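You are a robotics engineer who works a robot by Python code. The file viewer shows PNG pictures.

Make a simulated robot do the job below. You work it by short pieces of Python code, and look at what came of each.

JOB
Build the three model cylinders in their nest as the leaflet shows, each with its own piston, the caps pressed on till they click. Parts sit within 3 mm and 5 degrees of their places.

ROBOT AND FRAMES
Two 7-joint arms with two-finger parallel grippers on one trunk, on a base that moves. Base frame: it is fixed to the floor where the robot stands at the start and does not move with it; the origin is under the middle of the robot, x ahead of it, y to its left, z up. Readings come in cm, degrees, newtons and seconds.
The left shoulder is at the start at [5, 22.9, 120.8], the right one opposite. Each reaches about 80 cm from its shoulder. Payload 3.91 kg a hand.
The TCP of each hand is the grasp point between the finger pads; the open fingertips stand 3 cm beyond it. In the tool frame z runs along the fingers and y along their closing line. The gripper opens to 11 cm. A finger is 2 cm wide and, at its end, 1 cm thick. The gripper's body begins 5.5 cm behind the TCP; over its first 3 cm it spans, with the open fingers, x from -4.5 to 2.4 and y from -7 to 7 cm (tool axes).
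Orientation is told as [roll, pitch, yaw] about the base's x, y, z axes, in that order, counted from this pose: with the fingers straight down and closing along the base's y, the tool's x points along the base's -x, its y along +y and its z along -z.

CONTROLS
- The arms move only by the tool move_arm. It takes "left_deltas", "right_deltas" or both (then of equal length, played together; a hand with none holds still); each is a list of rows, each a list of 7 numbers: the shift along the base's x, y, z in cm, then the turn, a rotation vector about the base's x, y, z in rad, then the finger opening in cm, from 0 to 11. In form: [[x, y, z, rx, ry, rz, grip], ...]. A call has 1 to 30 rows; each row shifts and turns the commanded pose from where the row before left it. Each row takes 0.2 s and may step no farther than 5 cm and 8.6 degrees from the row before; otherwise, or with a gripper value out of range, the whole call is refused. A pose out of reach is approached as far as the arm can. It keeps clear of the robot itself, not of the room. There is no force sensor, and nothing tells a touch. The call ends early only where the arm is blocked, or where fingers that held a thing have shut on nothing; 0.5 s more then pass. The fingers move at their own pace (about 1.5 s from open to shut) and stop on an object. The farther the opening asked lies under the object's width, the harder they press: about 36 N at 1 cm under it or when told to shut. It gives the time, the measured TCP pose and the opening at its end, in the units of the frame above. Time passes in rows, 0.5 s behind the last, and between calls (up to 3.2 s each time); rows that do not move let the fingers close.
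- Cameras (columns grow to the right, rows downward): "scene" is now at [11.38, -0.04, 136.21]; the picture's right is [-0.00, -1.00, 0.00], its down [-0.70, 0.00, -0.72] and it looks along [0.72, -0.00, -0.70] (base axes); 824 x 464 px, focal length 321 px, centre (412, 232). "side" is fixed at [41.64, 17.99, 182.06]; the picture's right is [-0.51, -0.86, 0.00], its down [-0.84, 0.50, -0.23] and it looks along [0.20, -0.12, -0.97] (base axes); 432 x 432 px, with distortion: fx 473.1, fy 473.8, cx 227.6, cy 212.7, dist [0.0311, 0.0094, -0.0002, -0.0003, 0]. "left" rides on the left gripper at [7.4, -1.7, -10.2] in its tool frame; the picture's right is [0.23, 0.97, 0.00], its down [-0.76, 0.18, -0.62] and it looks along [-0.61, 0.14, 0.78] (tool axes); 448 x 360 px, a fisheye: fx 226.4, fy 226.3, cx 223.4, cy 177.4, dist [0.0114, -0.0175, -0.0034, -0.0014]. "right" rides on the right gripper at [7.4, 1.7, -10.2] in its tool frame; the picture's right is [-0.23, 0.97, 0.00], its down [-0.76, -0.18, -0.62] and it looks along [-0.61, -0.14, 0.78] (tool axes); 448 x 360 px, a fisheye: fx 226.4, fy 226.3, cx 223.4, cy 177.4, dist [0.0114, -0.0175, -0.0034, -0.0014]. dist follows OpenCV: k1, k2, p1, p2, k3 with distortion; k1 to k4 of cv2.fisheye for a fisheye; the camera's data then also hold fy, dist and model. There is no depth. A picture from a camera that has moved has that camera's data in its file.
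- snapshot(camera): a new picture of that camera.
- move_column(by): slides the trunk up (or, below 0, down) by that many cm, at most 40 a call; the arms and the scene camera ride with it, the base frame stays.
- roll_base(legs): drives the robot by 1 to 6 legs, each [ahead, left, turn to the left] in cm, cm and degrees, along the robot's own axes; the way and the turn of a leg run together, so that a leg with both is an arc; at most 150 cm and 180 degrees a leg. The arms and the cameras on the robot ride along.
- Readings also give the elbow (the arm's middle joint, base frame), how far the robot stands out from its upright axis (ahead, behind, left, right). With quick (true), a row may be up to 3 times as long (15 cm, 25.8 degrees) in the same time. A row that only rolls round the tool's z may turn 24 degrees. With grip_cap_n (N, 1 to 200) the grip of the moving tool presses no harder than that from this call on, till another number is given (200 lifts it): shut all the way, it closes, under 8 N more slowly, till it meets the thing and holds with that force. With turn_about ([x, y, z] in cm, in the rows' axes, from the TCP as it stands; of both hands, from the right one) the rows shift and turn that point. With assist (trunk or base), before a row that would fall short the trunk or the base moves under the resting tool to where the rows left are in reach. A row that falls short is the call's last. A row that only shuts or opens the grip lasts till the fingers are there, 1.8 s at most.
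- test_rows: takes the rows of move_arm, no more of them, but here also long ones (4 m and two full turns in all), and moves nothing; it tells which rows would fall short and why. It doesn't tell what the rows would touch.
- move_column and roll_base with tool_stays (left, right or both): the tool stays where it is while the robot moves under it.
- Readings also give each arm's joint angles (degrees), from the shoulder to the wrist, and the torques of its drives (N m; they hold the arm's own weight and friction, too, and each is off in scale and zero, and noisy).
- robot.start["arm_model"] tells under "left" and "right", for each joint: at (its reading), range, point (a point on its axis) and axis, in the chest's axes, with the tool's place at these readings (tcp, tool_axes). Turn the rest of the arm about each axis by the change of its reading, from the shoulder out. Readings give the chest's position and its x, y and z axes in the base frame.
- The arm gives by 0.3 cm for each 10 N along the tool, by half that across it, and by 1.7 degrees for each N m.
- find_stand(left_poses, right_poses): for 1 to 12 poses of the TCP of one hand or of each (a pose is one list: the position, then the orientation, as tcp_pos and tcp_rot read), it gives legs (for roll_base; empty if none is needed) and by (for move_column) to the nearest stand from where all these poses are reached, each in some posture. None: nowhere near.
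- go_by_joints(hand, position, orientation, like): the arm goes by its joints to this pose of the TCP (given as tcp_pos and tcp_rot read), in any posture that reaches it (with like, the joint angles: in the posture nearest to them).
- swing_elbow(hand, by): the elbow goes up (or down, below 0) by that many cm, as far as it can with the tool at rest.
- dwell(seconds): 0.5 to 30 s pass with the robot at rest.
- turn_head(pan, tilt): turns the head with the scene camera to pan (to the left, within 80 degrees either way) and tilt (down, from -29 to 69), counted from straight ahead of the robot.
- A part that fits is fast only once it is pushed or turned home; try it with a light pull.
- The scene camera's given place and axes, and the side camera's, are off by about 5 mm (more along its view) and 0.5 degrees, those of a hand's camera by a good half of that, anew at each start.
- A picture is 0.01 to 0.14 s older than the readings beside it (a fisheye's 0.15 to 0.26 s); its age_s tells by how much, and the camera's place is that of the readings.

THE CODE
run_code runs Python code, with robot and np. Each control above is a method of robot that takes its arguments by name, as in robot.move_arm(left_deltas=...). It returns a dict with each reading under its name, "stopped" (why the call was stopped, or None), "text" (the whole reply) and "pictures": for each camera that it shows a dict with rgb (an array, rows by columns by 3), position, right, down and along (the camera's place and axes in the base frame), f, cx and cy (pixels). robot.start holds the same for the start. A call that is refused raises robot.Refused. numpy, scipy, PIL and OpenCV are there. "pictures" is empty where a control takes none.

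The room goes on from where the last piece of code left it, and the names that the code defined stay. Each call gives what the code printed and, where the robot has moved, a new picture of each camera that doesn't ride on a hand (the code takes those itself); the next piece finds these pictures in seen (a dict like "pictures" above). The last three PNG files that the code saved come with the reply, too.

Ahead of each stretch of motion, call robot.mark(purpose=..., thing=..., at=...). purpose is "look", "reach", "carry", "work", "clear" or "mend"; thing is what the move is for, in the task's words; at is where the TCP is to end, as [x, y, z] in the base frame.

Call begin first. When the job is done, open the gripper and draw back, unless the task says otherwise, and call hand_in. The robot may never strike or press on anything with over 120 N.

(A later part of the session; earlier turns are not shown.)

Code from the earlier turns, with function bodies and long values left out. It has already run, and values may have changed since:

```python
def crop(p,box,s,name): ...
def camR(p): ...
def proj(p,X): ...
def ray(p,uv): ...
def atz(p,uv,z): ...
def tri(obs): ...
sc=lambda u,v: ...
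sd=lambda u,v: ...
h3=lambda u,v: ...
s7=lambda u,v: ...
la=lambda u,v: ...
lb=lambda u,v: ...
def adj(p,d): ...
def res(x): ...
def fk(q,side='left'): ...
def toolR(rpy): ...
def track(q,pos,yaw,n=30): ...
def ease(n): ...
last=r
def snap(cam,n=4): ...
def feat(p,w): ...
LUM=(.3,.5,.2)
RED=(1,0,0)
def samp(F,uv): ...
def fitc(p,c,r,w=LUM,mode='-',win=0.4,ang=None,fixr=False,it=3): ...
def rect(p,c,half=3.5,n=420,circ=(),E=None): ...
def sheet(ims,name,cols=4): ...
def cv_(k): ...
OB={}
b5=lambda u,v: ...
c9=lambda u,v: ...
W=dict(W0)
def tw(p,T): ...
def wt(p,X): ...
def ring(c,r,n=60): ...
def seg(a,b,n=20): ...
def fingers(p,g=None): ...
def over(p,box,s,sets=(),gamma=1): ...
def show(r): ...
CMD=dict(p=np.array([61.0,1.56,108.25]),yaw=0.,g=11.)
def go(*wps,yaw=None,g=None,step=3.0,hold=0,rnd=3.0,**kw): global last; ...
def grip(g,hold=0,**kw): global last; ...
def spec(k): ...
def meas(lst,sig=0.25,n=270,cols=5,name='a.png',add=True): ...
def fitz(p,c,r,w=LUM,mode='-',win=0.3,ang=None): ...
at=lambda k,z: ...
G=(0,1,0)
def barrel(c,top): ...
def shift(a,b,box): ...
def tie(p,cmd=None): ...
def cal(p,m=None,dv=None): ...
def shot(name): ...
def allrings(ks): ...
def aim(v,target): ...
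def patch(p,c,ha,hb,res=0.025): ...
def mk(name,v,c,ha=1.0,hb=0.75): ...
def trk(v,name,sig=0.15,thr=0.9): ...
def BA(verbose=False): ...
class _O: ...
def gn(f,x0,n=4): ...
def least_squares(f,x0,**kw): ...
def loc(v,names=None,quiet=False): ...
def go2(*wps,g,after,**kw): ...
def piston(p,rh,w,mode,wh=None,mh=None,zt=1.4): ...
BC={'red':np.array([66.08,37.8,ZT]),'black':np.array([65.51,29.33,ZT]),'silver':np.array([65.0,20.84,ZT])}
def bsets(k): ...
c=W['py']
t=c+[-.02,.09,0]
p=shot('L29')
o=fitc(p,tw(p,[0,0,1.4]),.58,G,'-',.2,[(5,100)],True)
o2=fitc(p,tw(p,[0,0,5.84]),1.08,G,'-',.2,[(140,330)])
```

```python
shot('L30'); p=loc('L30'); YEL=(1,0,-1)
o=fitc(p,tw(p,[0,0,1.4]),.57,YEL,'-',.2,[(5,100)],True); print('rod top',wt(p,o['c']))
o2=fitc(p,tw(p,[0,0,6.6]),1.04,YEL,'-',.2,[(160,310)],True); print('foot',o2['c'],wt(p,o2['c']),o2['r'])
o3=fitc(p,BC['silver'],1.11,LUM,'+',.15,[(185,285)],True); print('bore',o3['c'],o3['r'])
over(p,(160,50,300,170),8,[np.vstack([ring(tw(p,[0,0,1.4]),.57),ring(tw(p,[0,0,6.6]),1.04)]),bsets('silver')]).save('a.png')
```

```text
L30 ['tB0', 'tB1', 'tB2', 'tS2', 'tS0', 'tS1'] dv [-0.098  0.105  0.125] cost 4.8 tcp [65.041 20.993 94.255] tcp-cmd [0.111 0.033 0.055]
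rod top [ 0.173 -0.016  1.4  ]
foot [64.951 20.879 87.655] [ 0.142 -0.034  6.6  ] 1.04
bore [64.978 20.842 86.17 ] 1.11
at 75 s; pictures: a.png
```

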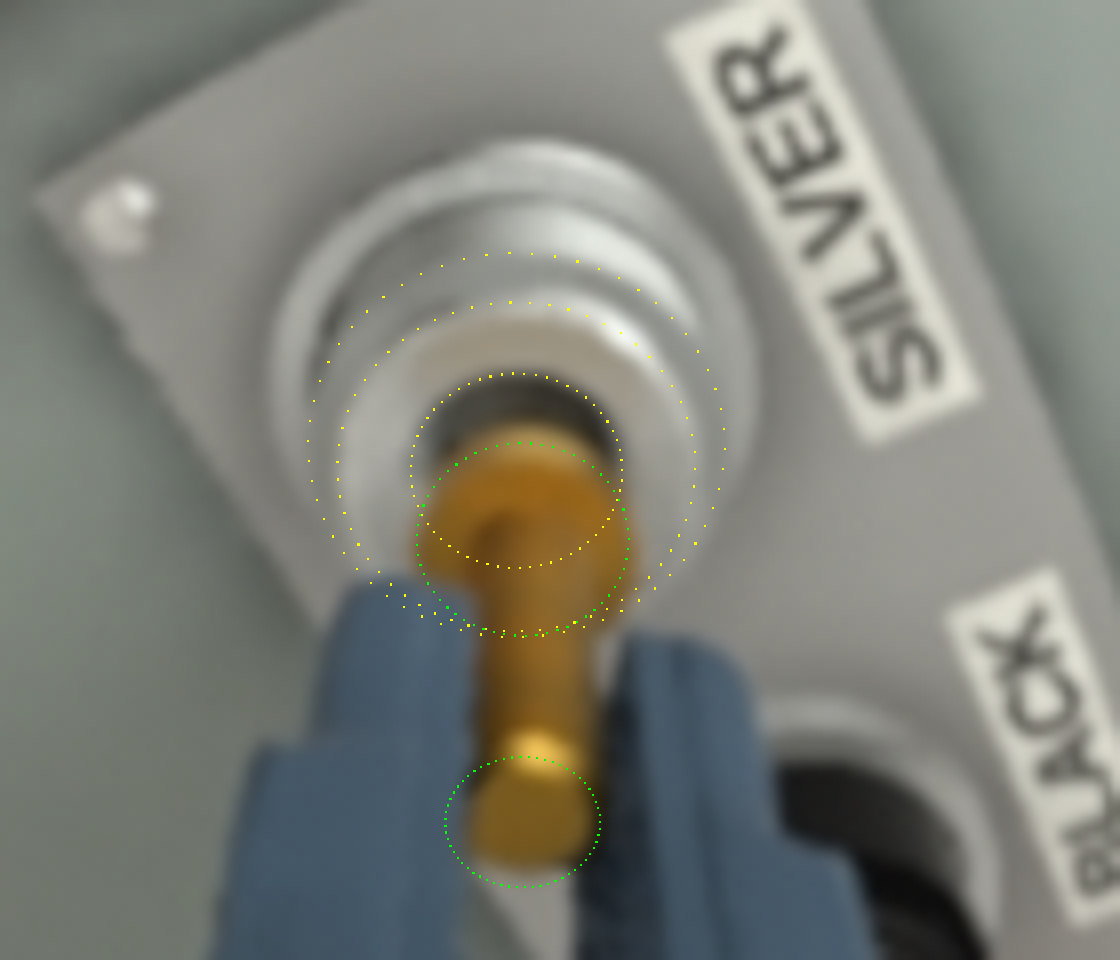

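```python
go(CMD['p']+[.015,-.055,-.8],CMD['p']+[.015,-.055,-4.38],step=0.55,hold=1)
shot('L31'); p=loc('L31')
o=fitc(p,tw(p,[0.1,0,1.4]),.57,YEL,'-',.2,[(5,100)],True); print('rod top',wt(p,o['c']))
over(p,(150,50,310,190),6,[ring(tw(p,[0.11,0,1.4]),.57),bsets('silver')]).save('a.png')
```

```text
t 77.3 stop None tcp [65.12, 20.94, 89.88] [0.1, 0.1, 44.9] grip 1.11 | cmd [64.945 20.905 89.82 ] 
   q [63.0, 71.4, -79.2, 103.1, -101.8, 77.7, -102.9] tq [8.17, 4.22, 4.66, 0.83, -0.04, 0.12, -0.14] elb [39.3, 34.75, 115.72] chest z 120.74
L31 ['tB0', 'tB1', 'tB2', 'tS2', 'tS0', 'tS1'] dv [ 0.008 -0.028  0.048] cost 1.1 tcp [65.078 20.887 89.925] tcp-cmd [ 0.133 -0.018  0.105]
rod top [0.17  0.003 1.4  ]
at 77 s; pictures: scene, side, a.png
```

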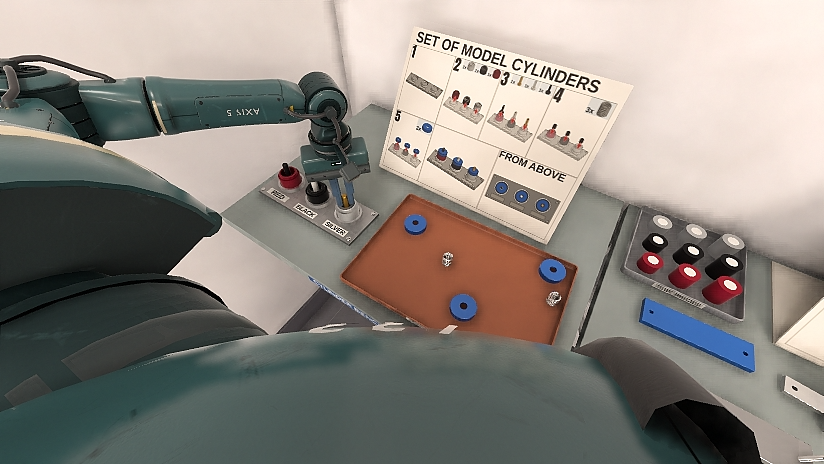

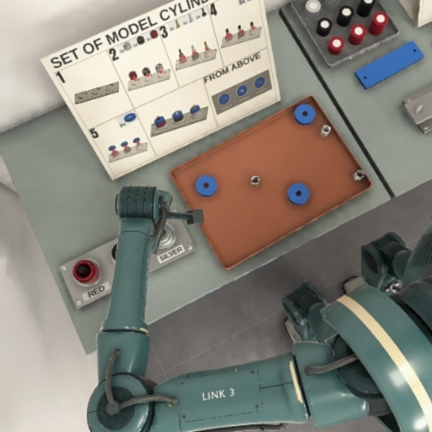

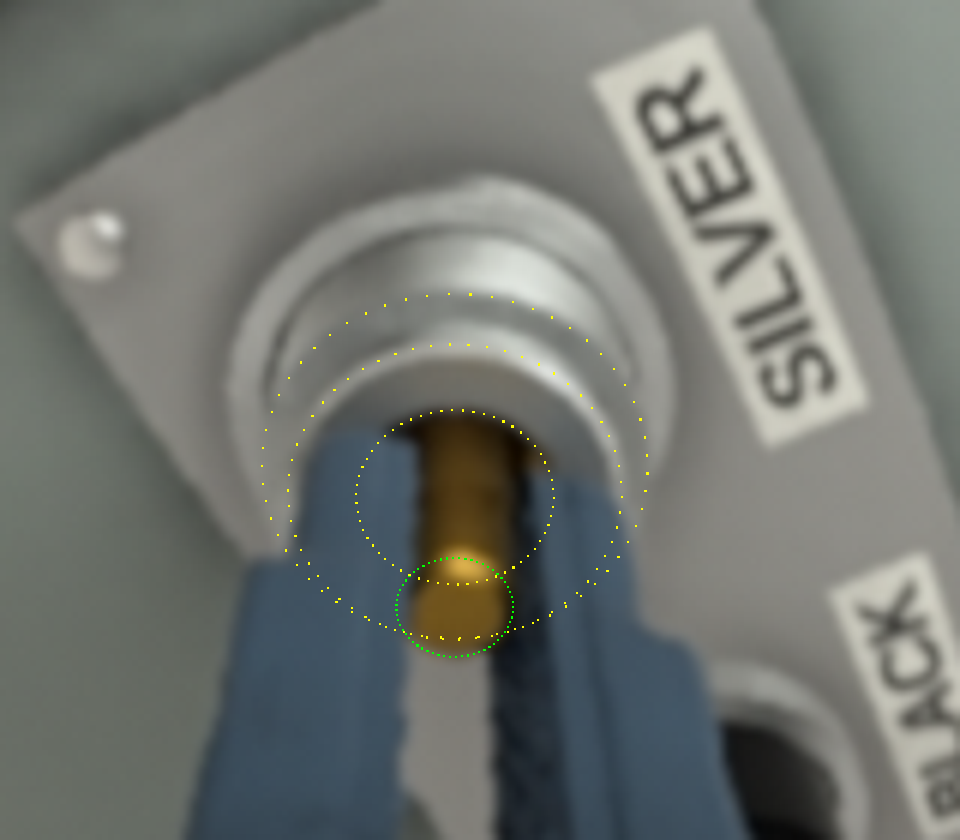

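```python
robot.mark(purpose='clear',thing='brass piston',at=list(CMD['p']+[0,0,4]))
grip(3.2)
shot('L32'); p=loc('L32')
over(p,(150,50,310,190),5,[ring(np.r_[BC['silver'][:2],88.33],.57),bsets('silver')],0.8).save('a.png')
c=W['s1']; print(c)
robot.mark(purpose='reach',thing='first spring',at=[c[0],c[1],86.55])
t=c+[-.06,.05,0]
go(CMD['p']+[0,0,5],[t[0],t[1],93.5],[t[0],t[1],88.6],step=2.3,hold=1)
```

```text
t 78.1 stop None tcp [65.12, 20.94, 89.87] [0.1, 0.1, 44.9] grip 3.23 | cmd [64.945 20.905 89.82 ] 
   q [63.0, 71.4, -79.2, 103.1, -101.8, 77.6, -102.9] tq [8.78, 4.79, 4.97, 1.11, 0.06, 0.21, -0.12] elb [39.21, 34.52, 115.46] chest z 120.74
L32 ['tB0', 'tB1', 'tB2', 'tS2', 'tS0', 'tS1'] dv [ 0.019 -0.043 -0.032] cost 0.7 tcp [65.089 20.871 89.834] tcp-cmd [ 0.144 -0.034  0.014]
[65.106 -2.347 84.373]
t 81.4 stop None tcp [65.09, -2.24, 88.59] [0.1, 0.1, 44.9] grip 3.23 | cmd [65.046 -2.297 88.6  ] 
   q [65.8, 39.9, -84.7, 106.9, -110.7, 85.6, -68.2] tq [10.54, 1.76, 4.51, 2.09, -0.09, 0.11, -0.08] elb [51.75, 24.62, 110.7] chest z 120.9
at 81 s; pictures: scene, side, a.png
```

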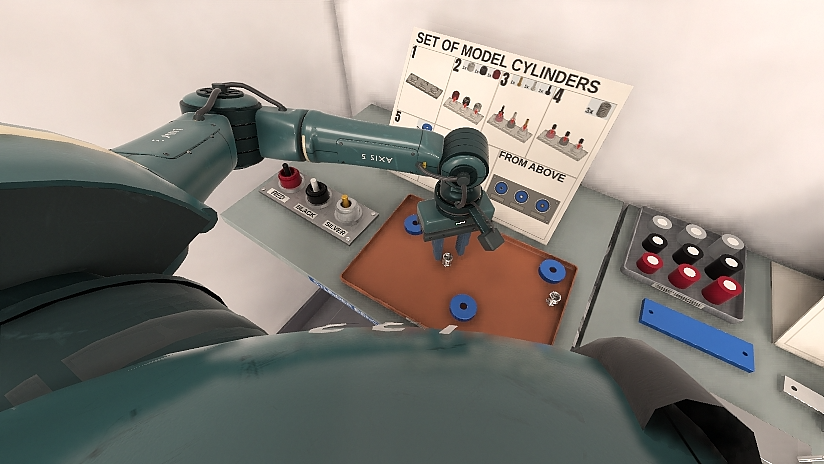

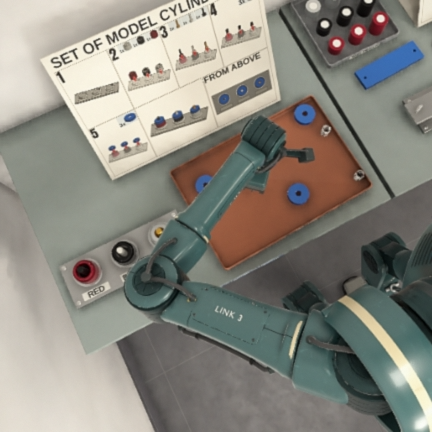

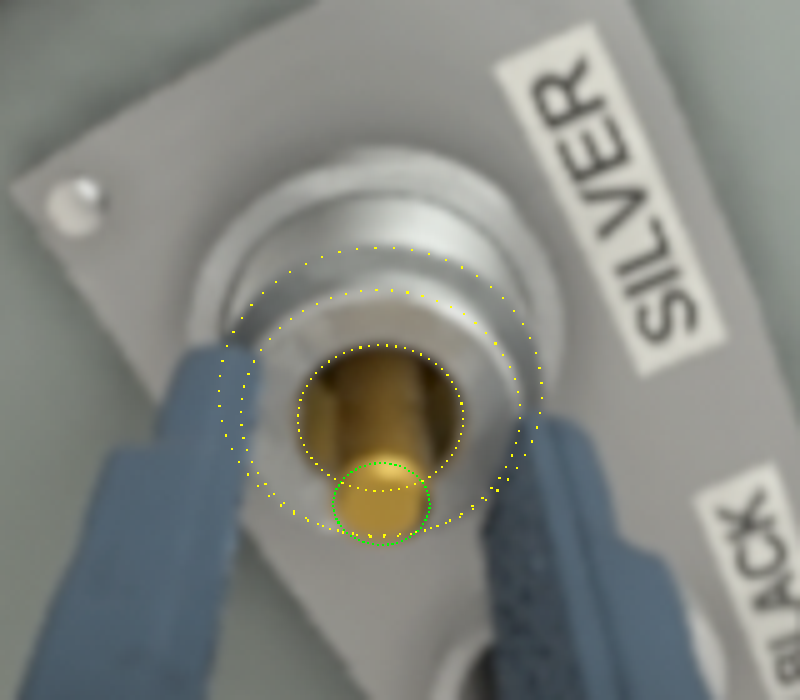

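```python
p=shot('L33'); GB=(0,.5,.5)
o=fitc(p,W['s1'],.81,GB,'r',.25); print('spring top',o['c'],o['r'],wt(p,o['c']))
over(p,(170,60,290,170),8,[np.vstack([ring(o['c'],o['r']),ring(np.r_[o['c'][:2],82.25],.92)]),fingers(p)]).save('a.png')
print(p['tcp']-CMD['p'],W['s1'])
```

```text
spring top [65.12  -2.307 84.373] 0.8073693345617345 [ 0.004 -0.061  4.272]
[0.043 0.033 0.045] [65.106 -2.347 84.373]
at 81 s; pictures: a.png
```

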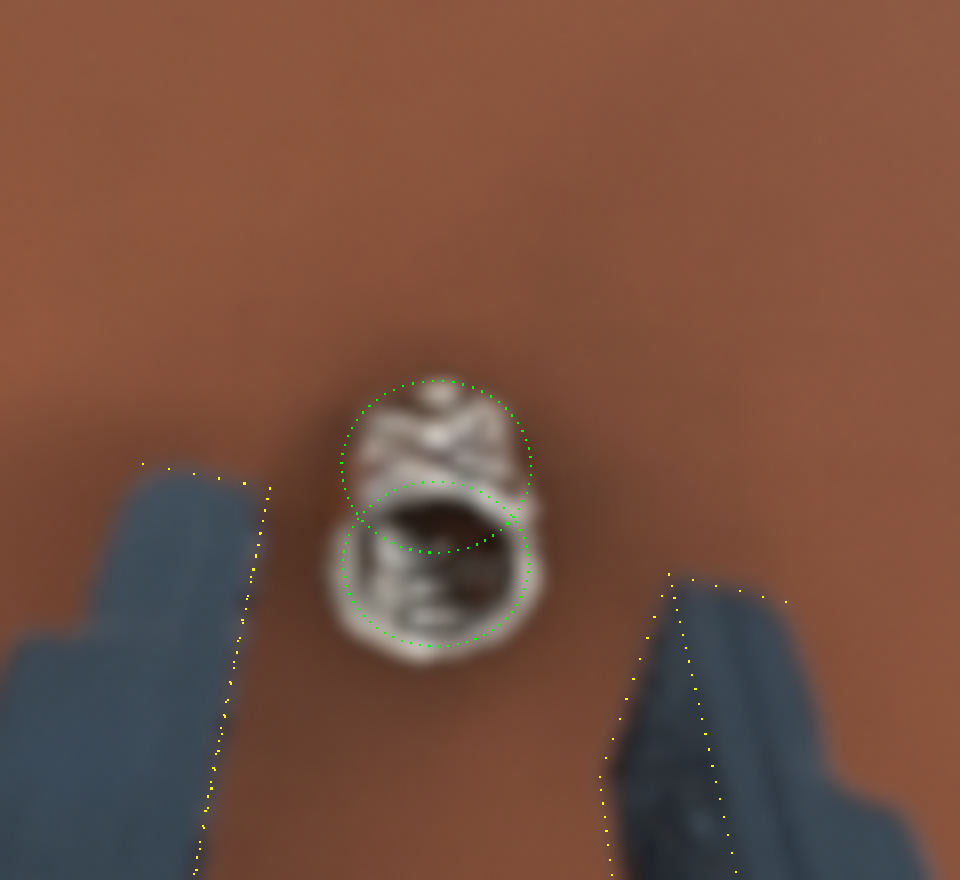

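```python
go(CMD['p']+[.04,-.04,-2.08],step=0.8)
grip(0,grip_cap_n=14)
p=shot('L34')
zs=p['tcp'][2]-W['s1'][2]
o=fitc(p,tw(p,[0,0,zs]),.81,GB,'r',.2,[(0,280)]); print('spring top',o['c'],o['r'],wt(p,o['c']))
over(p,(170,80,290,180),7,[ring(o['c'],o['r']),fingers(p)]).save('a.png')
assert 1.5<last['left_grip_width']<2.05
robot.mark(purpose='carry',thing='first spring',at=[66.08,37.77,89.35])
go(CMD['p']+[0,0,9],[66.02,37.83,95.7],[66.02,37.83,93.8],step=2.8,hold=1)
```

```text
t 82.6 stop None tcp [65.2, -2.39, 86.59] [0.1, -0.1, 45.0] grip 3.23 | cmd [65.086 -2.337 86.52 ] 
   q [64.0, 39.2, -85.9, 104.8, -112.6, 83.4, -68.9] tq [10.65, 2.03, 4.55, 2.12, -0.04, 0.21, -0.05] elb [51.41, 23.75, 109.71] chest z 120.9
t 83.8 stop None tcp [65.19, -2.38, 86.58] [0.1, 0.0, 45.1] grip 1.77 | cmd [65.086 -2.337 86.52 ] 
   q [64.0, 39.2, -85.9, 104.9, -112.7, 83.4, -68.8] tq [10.84, 1.25, 4.58, 1.85, 0.0, 0.23, -0.13] elb [51.77, 23.93, 109.7] chest z 120.9
spring top [65.231 -2.345 84.373] 0.8390944758528792 [-0.076 -0.038  2.229]
t 88.0 stop None tcp [65.99, 37.78, 93.72] [0.1, 0.0, 45.1] grip 1.76 | cmd [66.02 37.83 93.8 ] 
   q [64.7, 77.9, -73.6, 78.8, -93.6, 80.8, -134.7] tq [7.89, 5.24, 4.9, -0.11, 0.01, 0.15, -0.14] elb [36.57, 35.78, 117.24] chest z 120.9
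at 88 s; pictures: scene, side, a.png
```

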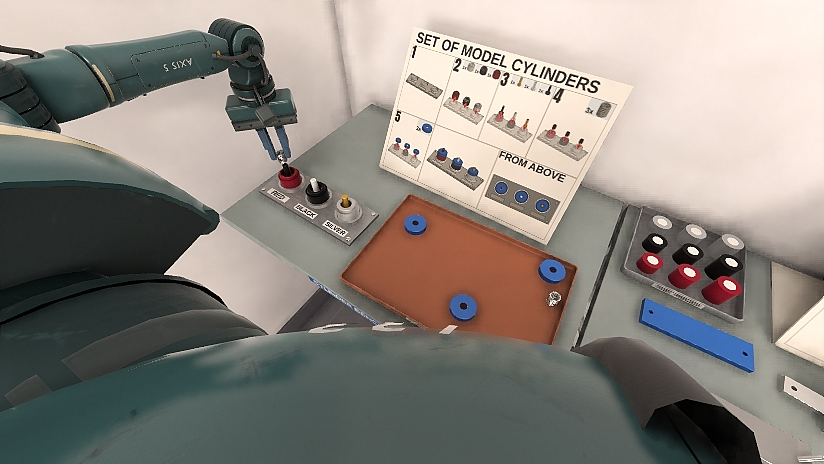

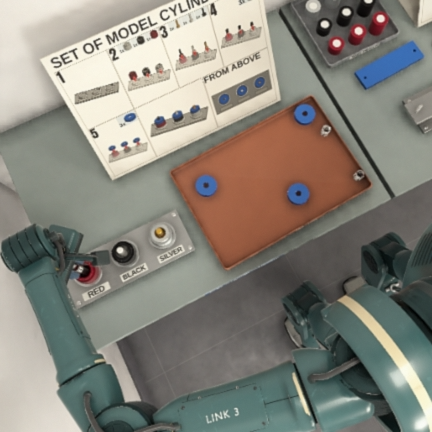

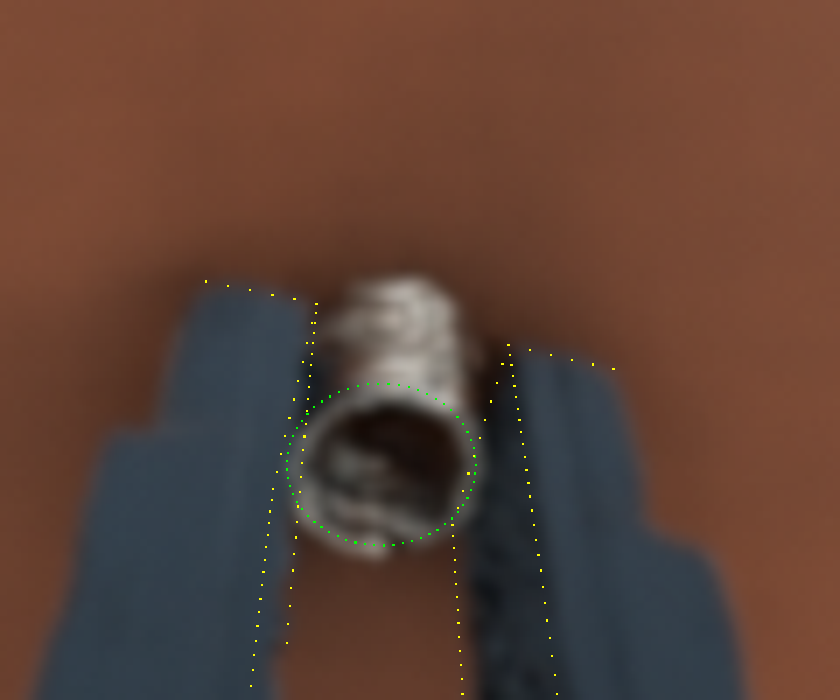

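```python
shot('L35'); p=loc('L35'); ZR=88.33
o=fitc(p,tw(p,[0,0,zs]),.81,GB,'r',.2,[(0,280)]); print('spring top',o['c'],o['r'],wt(p,o['c']))
o3=fitc(p,BC['red']-[0,0,.6],2.25,G,'+',.15,[(120,345)]); print('shoulder',o3['c'],o3['r'])
ROD={}
q=cv_('L22'); ROD['red']=fitc(q,np.r_[BC['red'][:2],ZR],.56,RED,'+',.2,[(5,100)],True)['c']; print(ROD)
over(p,(170,60,290,170),9,[np.vstack([ring(o['c'],o['r']),ring(o['c']-[0,0,2.15],.92)]),bsets('red'),ring(ROD['red'],.56)],0.8).save('a.png')
over(p,(120,0,230,70),8,[bsets('black'),ring(np.r_[BC['black'][:2],ZR],.56)],0.8).save('b.png')
o5=fitc(p,np.r_[BC['black'][:2],ZR],.58,LUM,'-',.2,[(-110,110)]); print('white rod from above',o5['c'],o5['r'])
```

```text
L35 ['tR0', 'tR1', 'tB1', 'tB2'] dv [ 0.061 -0.041  0.016] cost 0.8 tcp [66.051 37.751 93.756] tcp-cmd [ 0.031 -0.079 -0.044]
spring top [66.11  37.737 91.527] 0.8391913669443065 [-0.029 -0.056  2.229]
shoulder [66.075 37.779 85.57 ] 2.2520412554963567
{'red': array([66.05 , 37.722, 88.33 ])}
white rod from above [65.474 29.352 88.33 ] 0.6401669016007054
at 88 s; pictures: a.png, b.png
```

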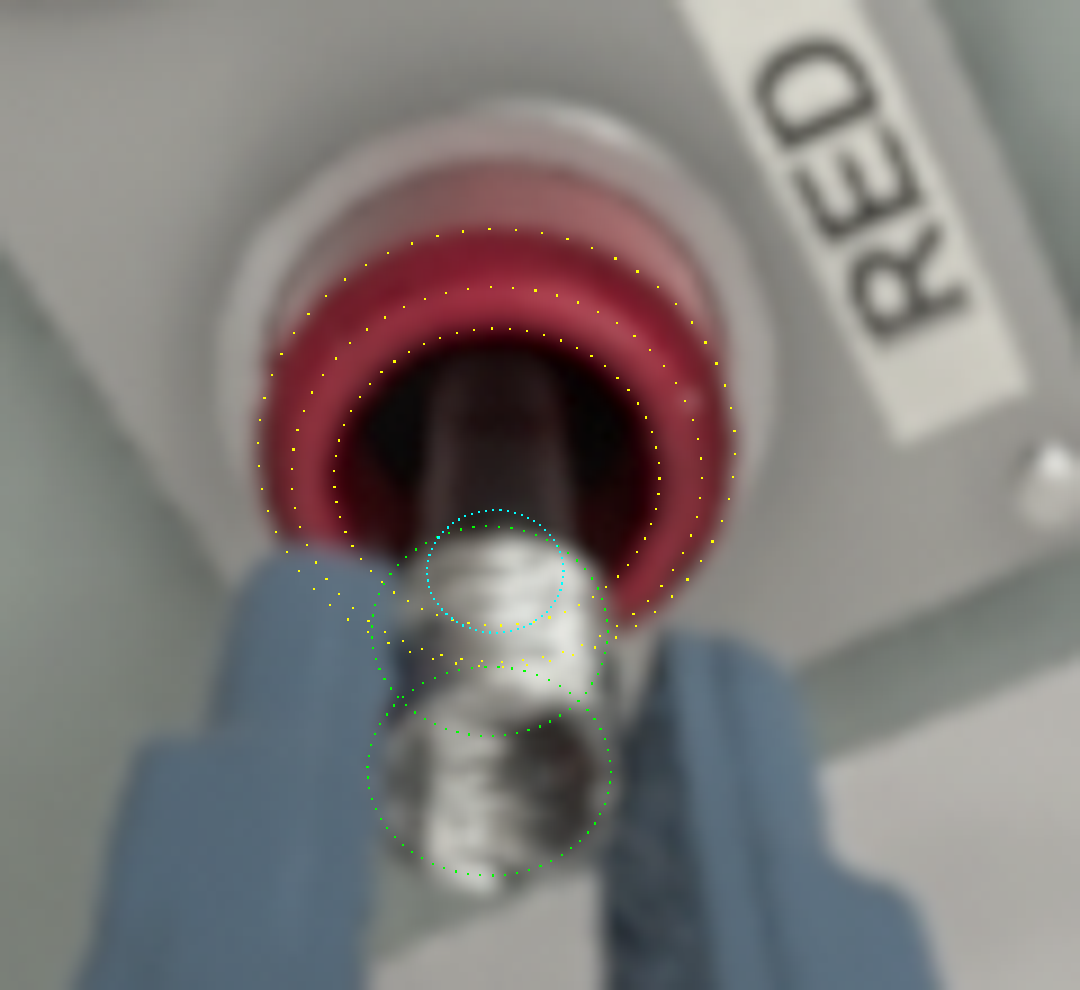

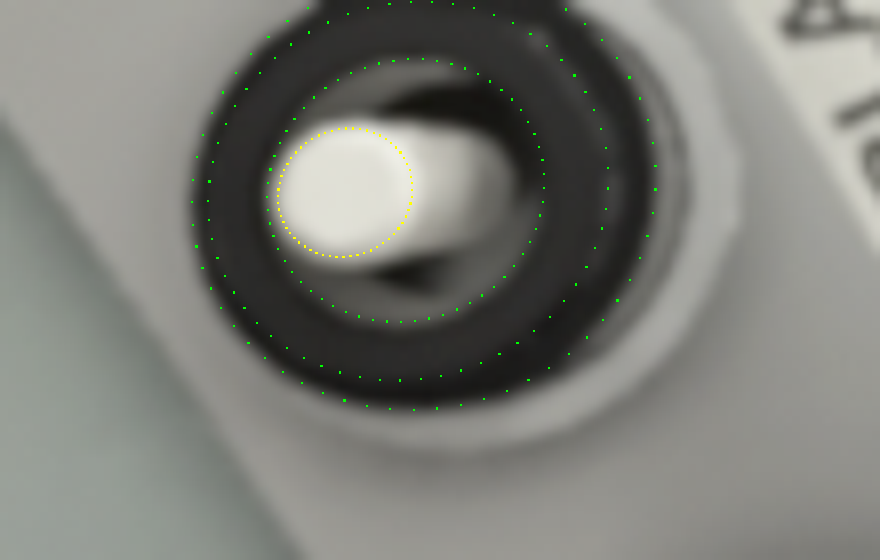

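```python
go(CMD['p']+[0,.03,-.5],CMD['p']+[0,.03,-2.0],step=0.45,hold=1)
shot('L36'); p=loc('L36')
o=fitc(p,tw(p,[0,0,zs]),.81,GB,'r',.2,[(0,280)]); print('spring top',o['c'],o['r'],wt(p,o['c']))
over(p,(170,60,290,170),8,[np.vstack([ring(o['c'],o['r'])]),bsets('red'),ring(ROD['red'],.56)],0.8).save('a.png')
```

```text
t 90.0 stop None tcp [66.11, 37.78, 91.89] [0.1, 0.0, 44.9] grip 1.76 | cmd [66.02 37.86 91.8 ] 
   q [66.7, 77.2, -79.5, 77.4, -92.4, 77.0, -135.2] tq [7.48, 5.81, 4.56, -0.04, 0.07, 0.14, -0.14] elb [37.08, 35.69, 117.63] chest z 120.88
L36 ['tR0', 'tR1', 'tB2'] dv [ 0.019 -0.008 -0.079] cost 1.2 tcp [66.095 37.8   91.847] tcp-cmd [ 0.075 -0.06   0.047]
spring top [65.993 37.81  89.619] 0.7089202173683955 [0.065 0.076 2.229]
at 90 s; pictures: scene, side, a.png
```

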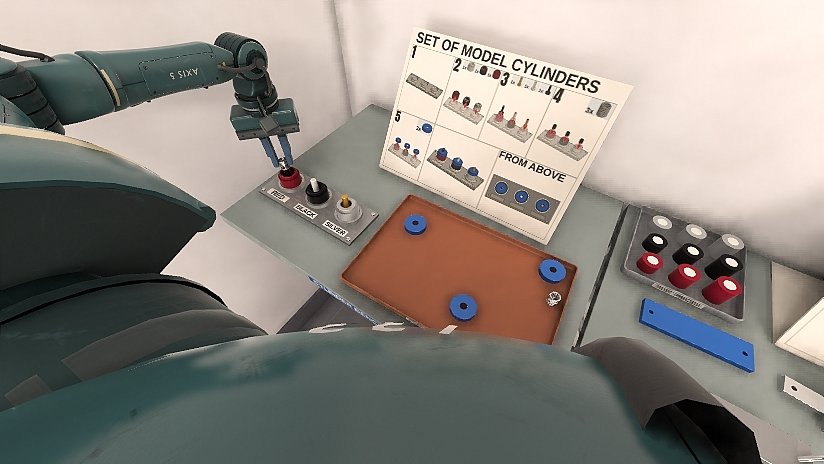

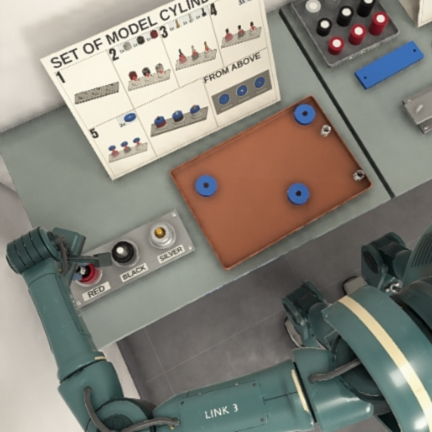

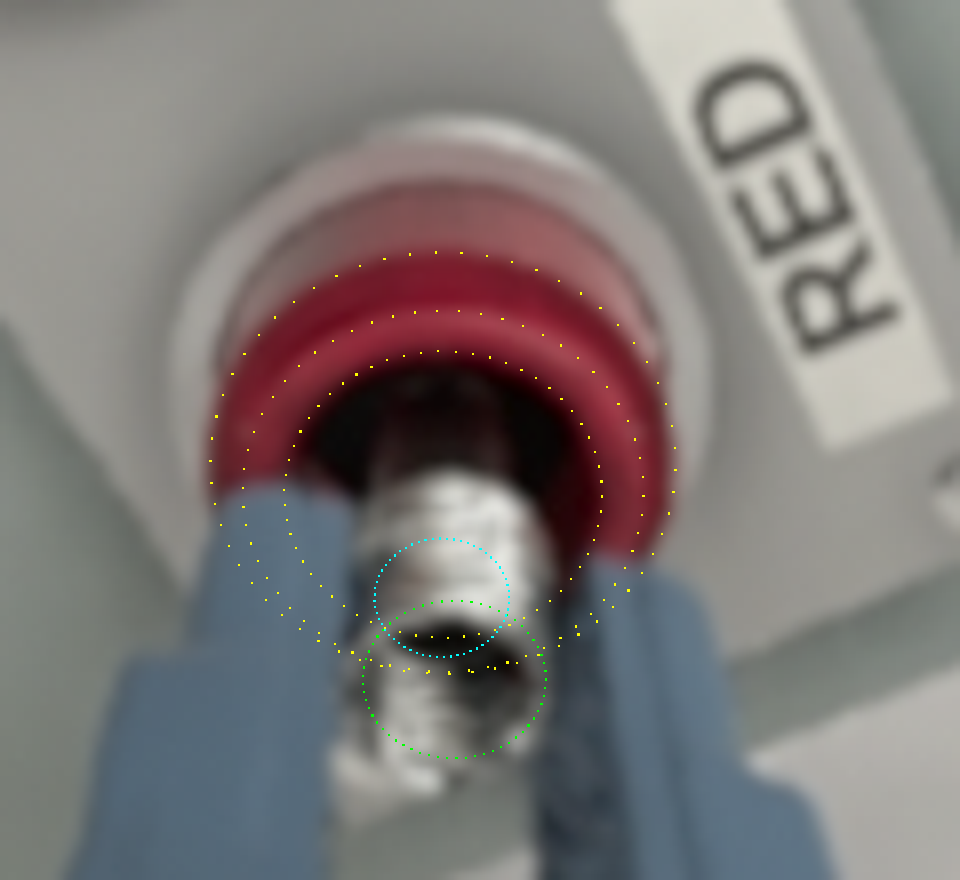

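```python
go(CMD['p']+[-.01,-.01,-2.38],step=0.7)
robot.mark(purpose='clear',thing='first spring',at=list(CMD['p']+[0,0,5]))
grip(3.2)
shot('L37'); p=loc('L37')
over(p,(160,70,300,190),8,[ring(np.r_[ROD['red'][:2],86.05],.81),bsets('red'),ring(ROD['red'],.56)],0.8).save('a.png')
o=fitc(p,ROD['red'],.56,RED,'+',.2,[(5,100)],True); print(o['c'])
```

```text
t 91.1 stop None tcp [65.98, 37.87, 89.39] [0.1, 0.1, 44.9] grip 1.76 | cmd [66.01 37.85 89.42] 
   q [64.2, 76.0, -80.3, 75.9, -92.3, 73.7, -135.4] tq [7.56, 4.72, 4.08, 0.24, 0.04, 0.08, -0.08] elb [37.15, 35.51, 117.25] chest z 120.89
t 91.7 stop None tcp [65.99, 37.83, 89.39] [0.1, 0.0, 44.9] grip 3.14 | cmd [66.01 37.85 89.42] 
   q [64.3, 76.1, -80.3, 76.0, -92.4, 73.7, -135.4] tq [7.87, 6.13, 4.46, -0.09, -0.03, 0.2, -0.14] elb [37.15, 35.51, 117.25] chest z 120.88
L37 ['tR0', 'tR1', 'tB2'] dv [ 0.021 -0.012  0.034] cost 0.4 tcp [66.007 37.827 89.453] tcp-cmd [-0.003 -0.023  0.033]
[66.036 37.772 88.33 ]
at 92 s; pictures: scene, side, a.png
```

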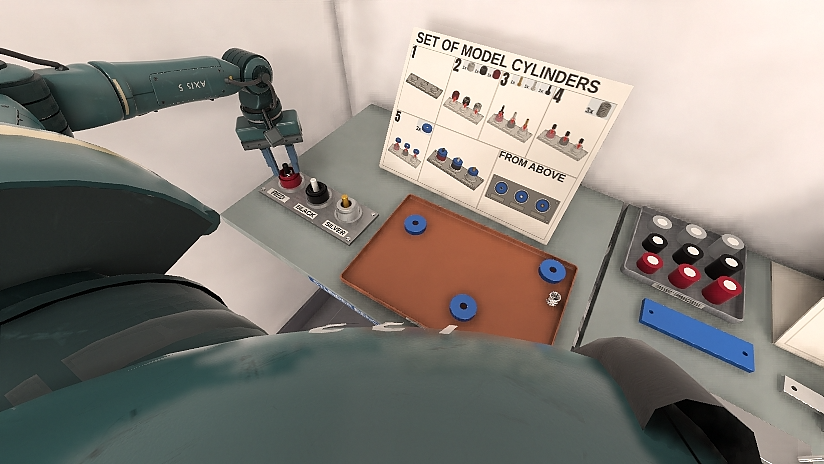

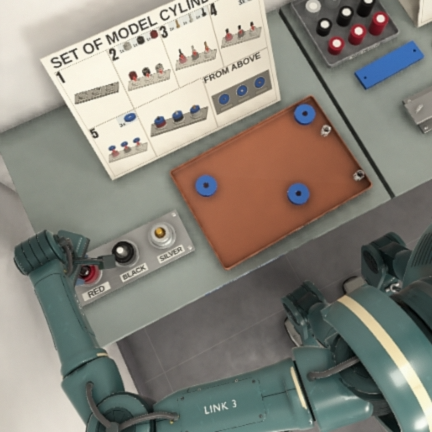

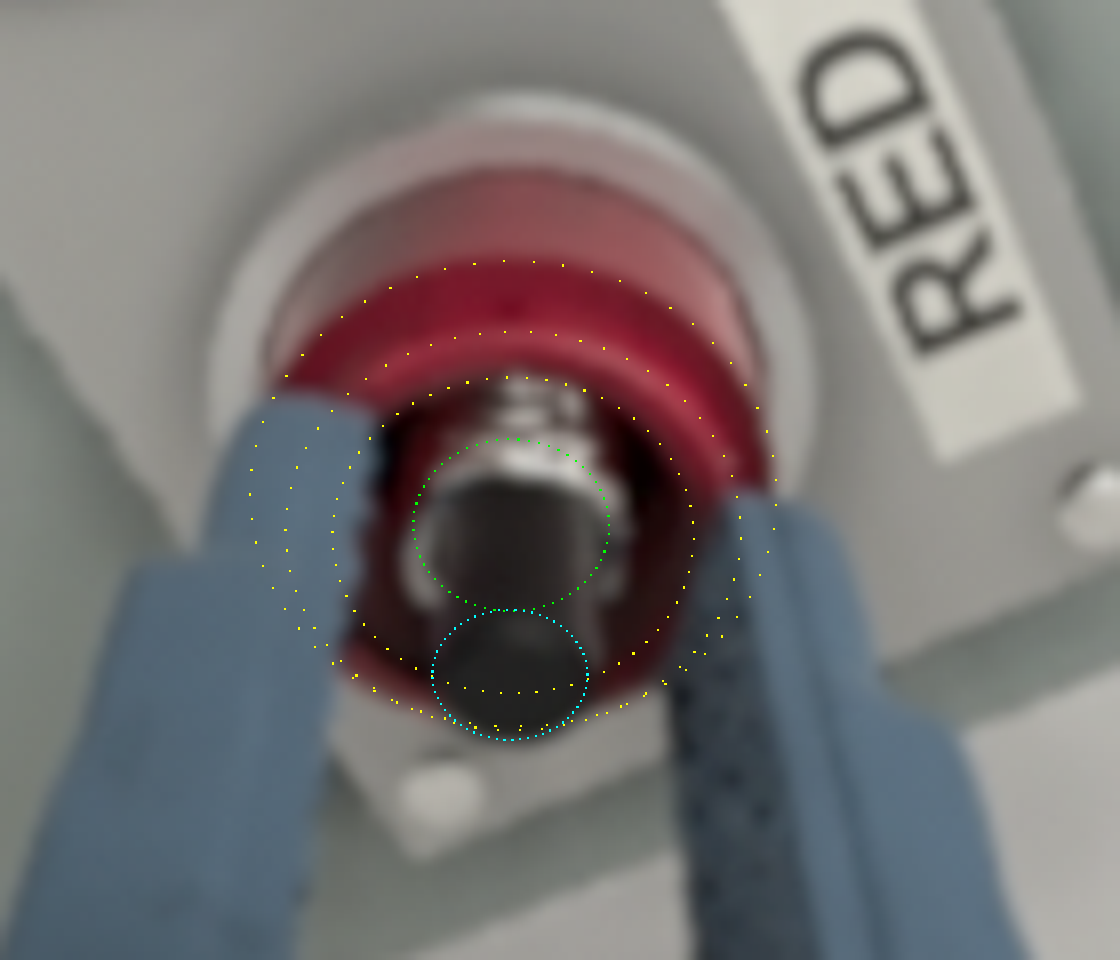

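```python
shot('L38'); p=loc('L38')
o=fitc(p,np.r_[ROD['red'][:2],86.1],.81,GB,'r',.25,[(120,340)]); print(o['c'],o['r'])
over(p,(160,70,300,190),8,[ring(np.r_[ROD['red'][:2],86.05],.81),bsets('red'),ring(ROD['red'],.56)],0.8).save('a.png')
```

```text
L38 ['tR0', 'tR1', 'tB2'] dv [ 0.021 -0.012  0.034] cost 0.4 tcp [66.007 37.827 89.453] tcp-cmd [-0.003 -0.023  0.033]
[66.071 37.875 86.1  ] 0.8138891540976391
at 92 s; pictures: a.png
```

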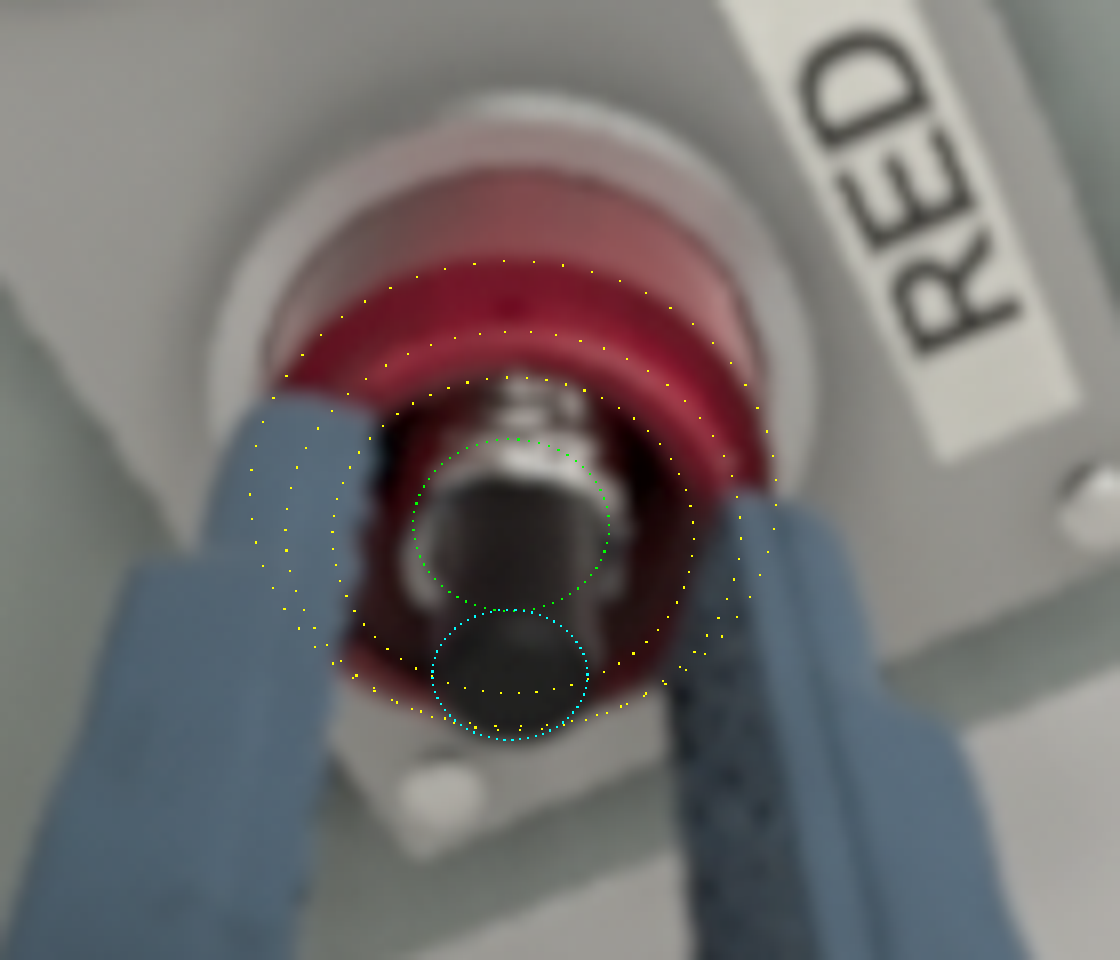

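```python
c=W['s2']; print(c)
robot.mark(purpose='reach',thing='second spring',at=[c[0],c[1],86.55])
t=c+[-.04,.03,0]
go(CMD['p']+[0,0,5.5],[t[0],t[1],94],[t[0],t[1],88.6],step=3.0,hold=1)
```

```text
[ 67.132 -21.808  84.372]
t 96.7 stop None tcp [67.14, -21.72, 88.7] [0.2, 0.0, 44.9] grip 3.14 | cmd [ 67.092 -21.778  88.6  ] 
   q [69.3, 5.0, -87.8, 80.5, -110.4, 87.2, -59.5] tq [12.35, -1.04, 4.49, 2.2, -0.06, 0.09, -0.08] elb [57.67, 6.74, 109.63] chest z 120.8
at 97 s; pictures: scene, side
```

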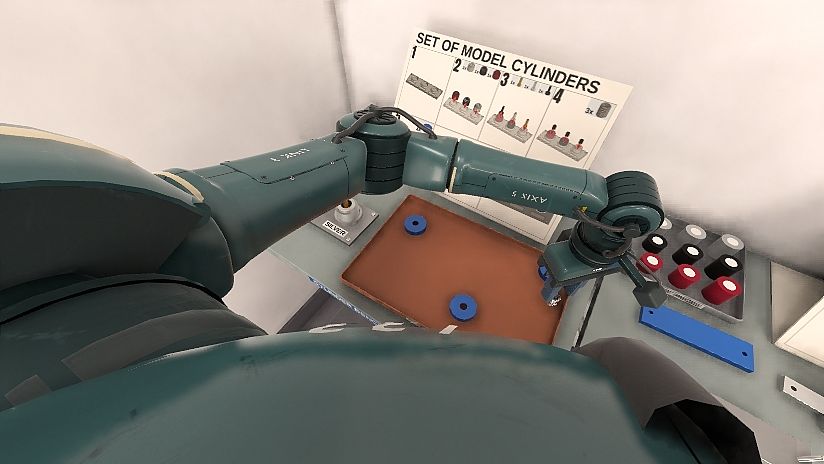

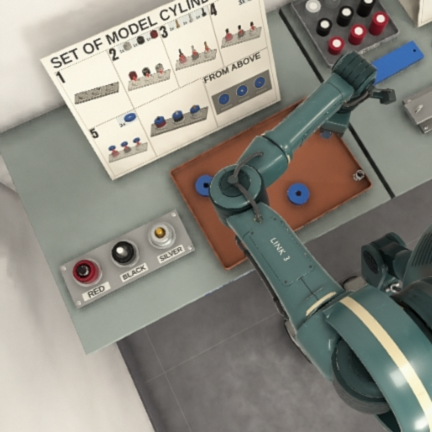

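```python
p=shot('L39')
o=fitc(p,W['s2'],.81,GB,'r',.25); print('spring top',o['c'],o['r'],wt(p,o['c']))
tray=np.vstack([seg(W[a],W[b],120) for a,b in[('trayFR','trayBR'),('trayBR','trayBL'),('trayFL','trayFR'),('trayFL','trayBL')]])
over(p,(0,0,448,260),3,[np.vstack([ring(o['c'],o['r']),ring(np.r_[o['c'][:2],82.25],.92)]),fingers(p),tray,ring(W['capC'],2.25)]).save('a.png')
print(p['tcp']-CMD['p'],W['s2'],W['trayBR'],W['trayFR'])
```

```text
spring top [ 67.102 -21.858  84.372] 0.7994369816793199 [ 0.099 -0.115  4.34 ]
[0.009 0.056 0.112] [ 67.132 -21.808  84.372] [ 76.023 -23.933  83.173] [ 51.444 -23.421  83.172]
at 97 s; pictures: a.png
```

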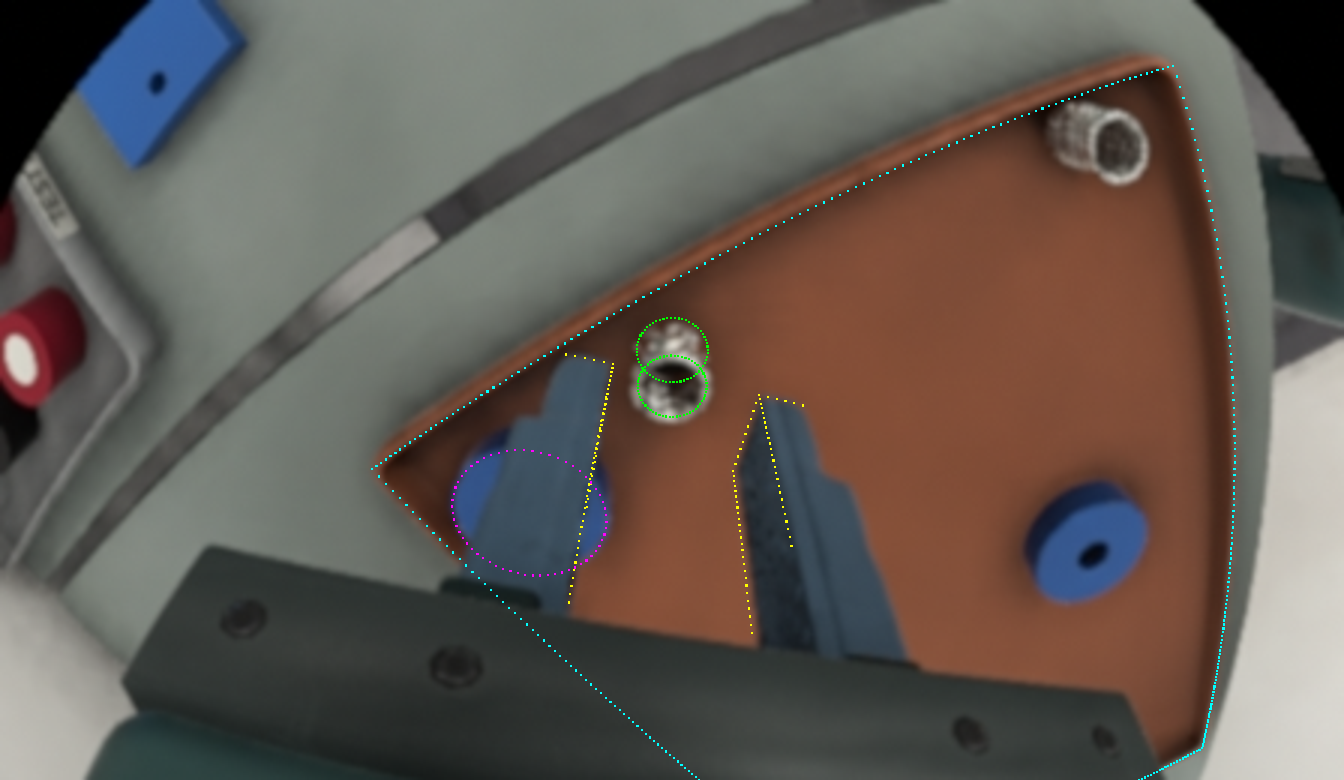

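```python
OB[('L39','s2')]=(o['uv'],0.25)
go(CMD['p']+[0,-.17,-2.06],step=0.8)
grip(0)
p=shot('L40'); zs=2.17
o=fitc(p,tw(p,[0,0,zs]),.82,GB,'r',.2,[(0,280)]); print('spring top',o['c'],o['r'],wt(p,o['c']))
over(p,(170,80,290,180),6,[ring(o['c'],o['r']),fingers(p)]).save('a.png')
assert 1.5<last['left_grip_width']<2.05
robot.mark(purpose='carry',thing='second spring',at=[65.48,29.34,89.4])
go(CMD['p']+[0,0,9],[65.41,29.38,95.7],[65.41,29.38,93.8],step=2.9,hold=1)
```

```text
t 97.7 stop None tcp [67.14, -21.83, 86.66] [0.2, 0.0, 44.9] grip 3.14 | cmd [ 67.092 -21.948  86.54 ] 
   q [67.6, 4.1, -89.1, 77.9, -111.7, 84.9, -60.4] tq [12.18, -1.19, 4.36, 2.33, -0.03, 0.14, -0.12] elb [57.62, 6.28, 109.21] chest z 120.8
t 98.9 stop None tcp [67.15, -21.87, 86.69] [0.2, 0.0, 44.9] grip 1.72 | cmd [ 67.092 -21.948  86.54 ] 
   q [67.7, 4.2, -89.1, 78.0, -111.7, 85.0, -60.4] tq [12.65, -1.6, 4.27, 2.17, 0.02, 0.2, -0.14] elb [57.62, 6.28, 109.21] chest z 120.8
spring top [ 67.169 -21.897  84.518] 0.7889843365999855 [-0.02  -0.024  2.17 ]
t 103.6 stop None tcp [65.47, 29.34, 93.77] [0.2, 0.0, 44.9] grip 1.72 | cmd [65.41 29.38 93.8 ] 
   q [65.7, 77.8, -75.8, 94.7, -96.0, 81.0, -118.3] tq [8.08, 5.75, 5.07, 0.8, -0.08, 0.23, -0.09] elb [36.58, 35.96, 117.91] chest z 120.77
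at 104 s; pictures: scene, side, a.png
```

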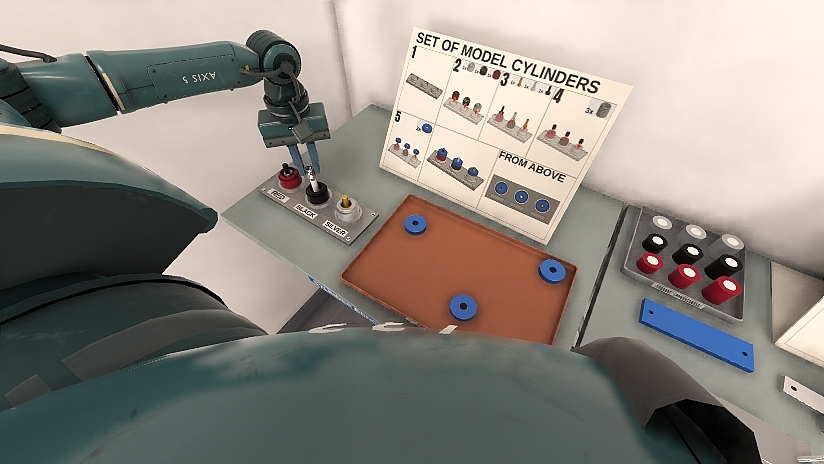

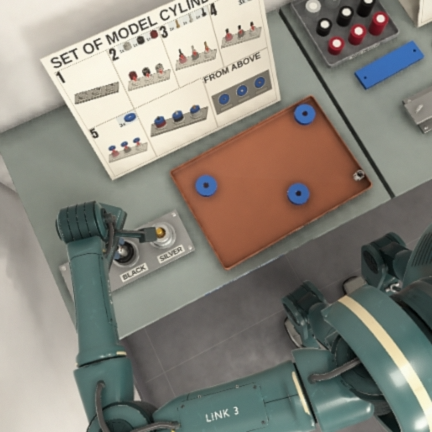

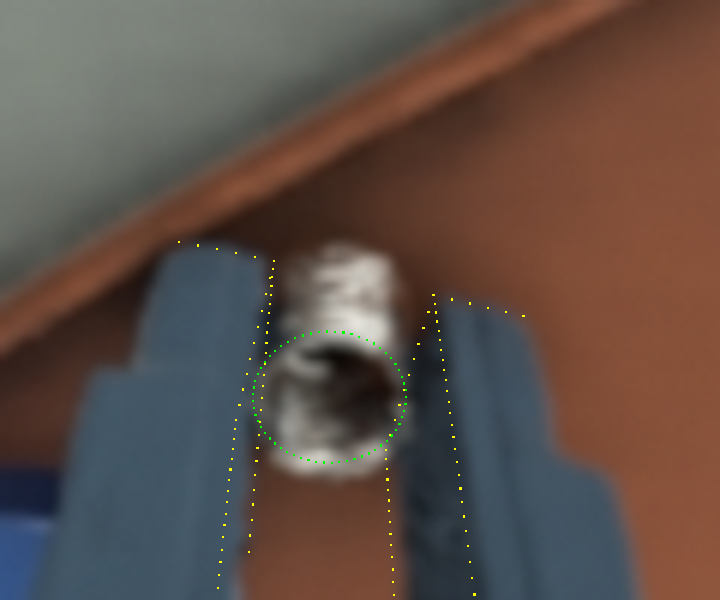

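```python
shot('L41'); p=loc('L41')
o=fitc(p,tw(p,[0,0,zs]),.82,GB,'r',.15,[(100,280)],True); print('spring top',o['c'],o['r'],wt(p,o['c']))
o3=fitc(p,BC['black']-[0,0,.6],2.25,G,'+',.15,[(120,345)]); print('shoulder',o3['c'],o3['r'])
ROD['black']=np.array([65.48,29.35,ZR])
over(p,(170,60,290,170),8,[np.vstack([ring(o['c'],o['r']),ring(o['c']-[0,0,2.15],.92)]),bsets('black'),ring(ROD['black'],.56)],0.8).save('a.png')
o5=fitc(p,np.r_[BC['silver'][:2],ZR],.58,YEL,'-',.2,[(-110,110)]); print('brass rod from above',o5['c'],o5['r'])
over(p,(120,0,230,70),8,[bsets('silver'),ring(o5['c'],.56)],0.8).save('b.png')
```

```text
L41 ['tR0', 'tR1', 'tB0', 'tB1', 'tB2', 'tS2'] dv [-0.001  0.067  0.02 ] cost 1.1 tcp [65.465 29.419 93.82 ] tcp-cmd [0.055 0.039 0.02 ]
spring top [65.563 29.381 91.65 ] 0.82 [-0.04  -0.103  2.17 ]
shoulder [65.499 29.29  85.57 ] 2.242144276011232
brass rod from above [64.937 20.86  88.33 ] 0.5762973953934308
at 104 s; pictures: a.png, b.png
```

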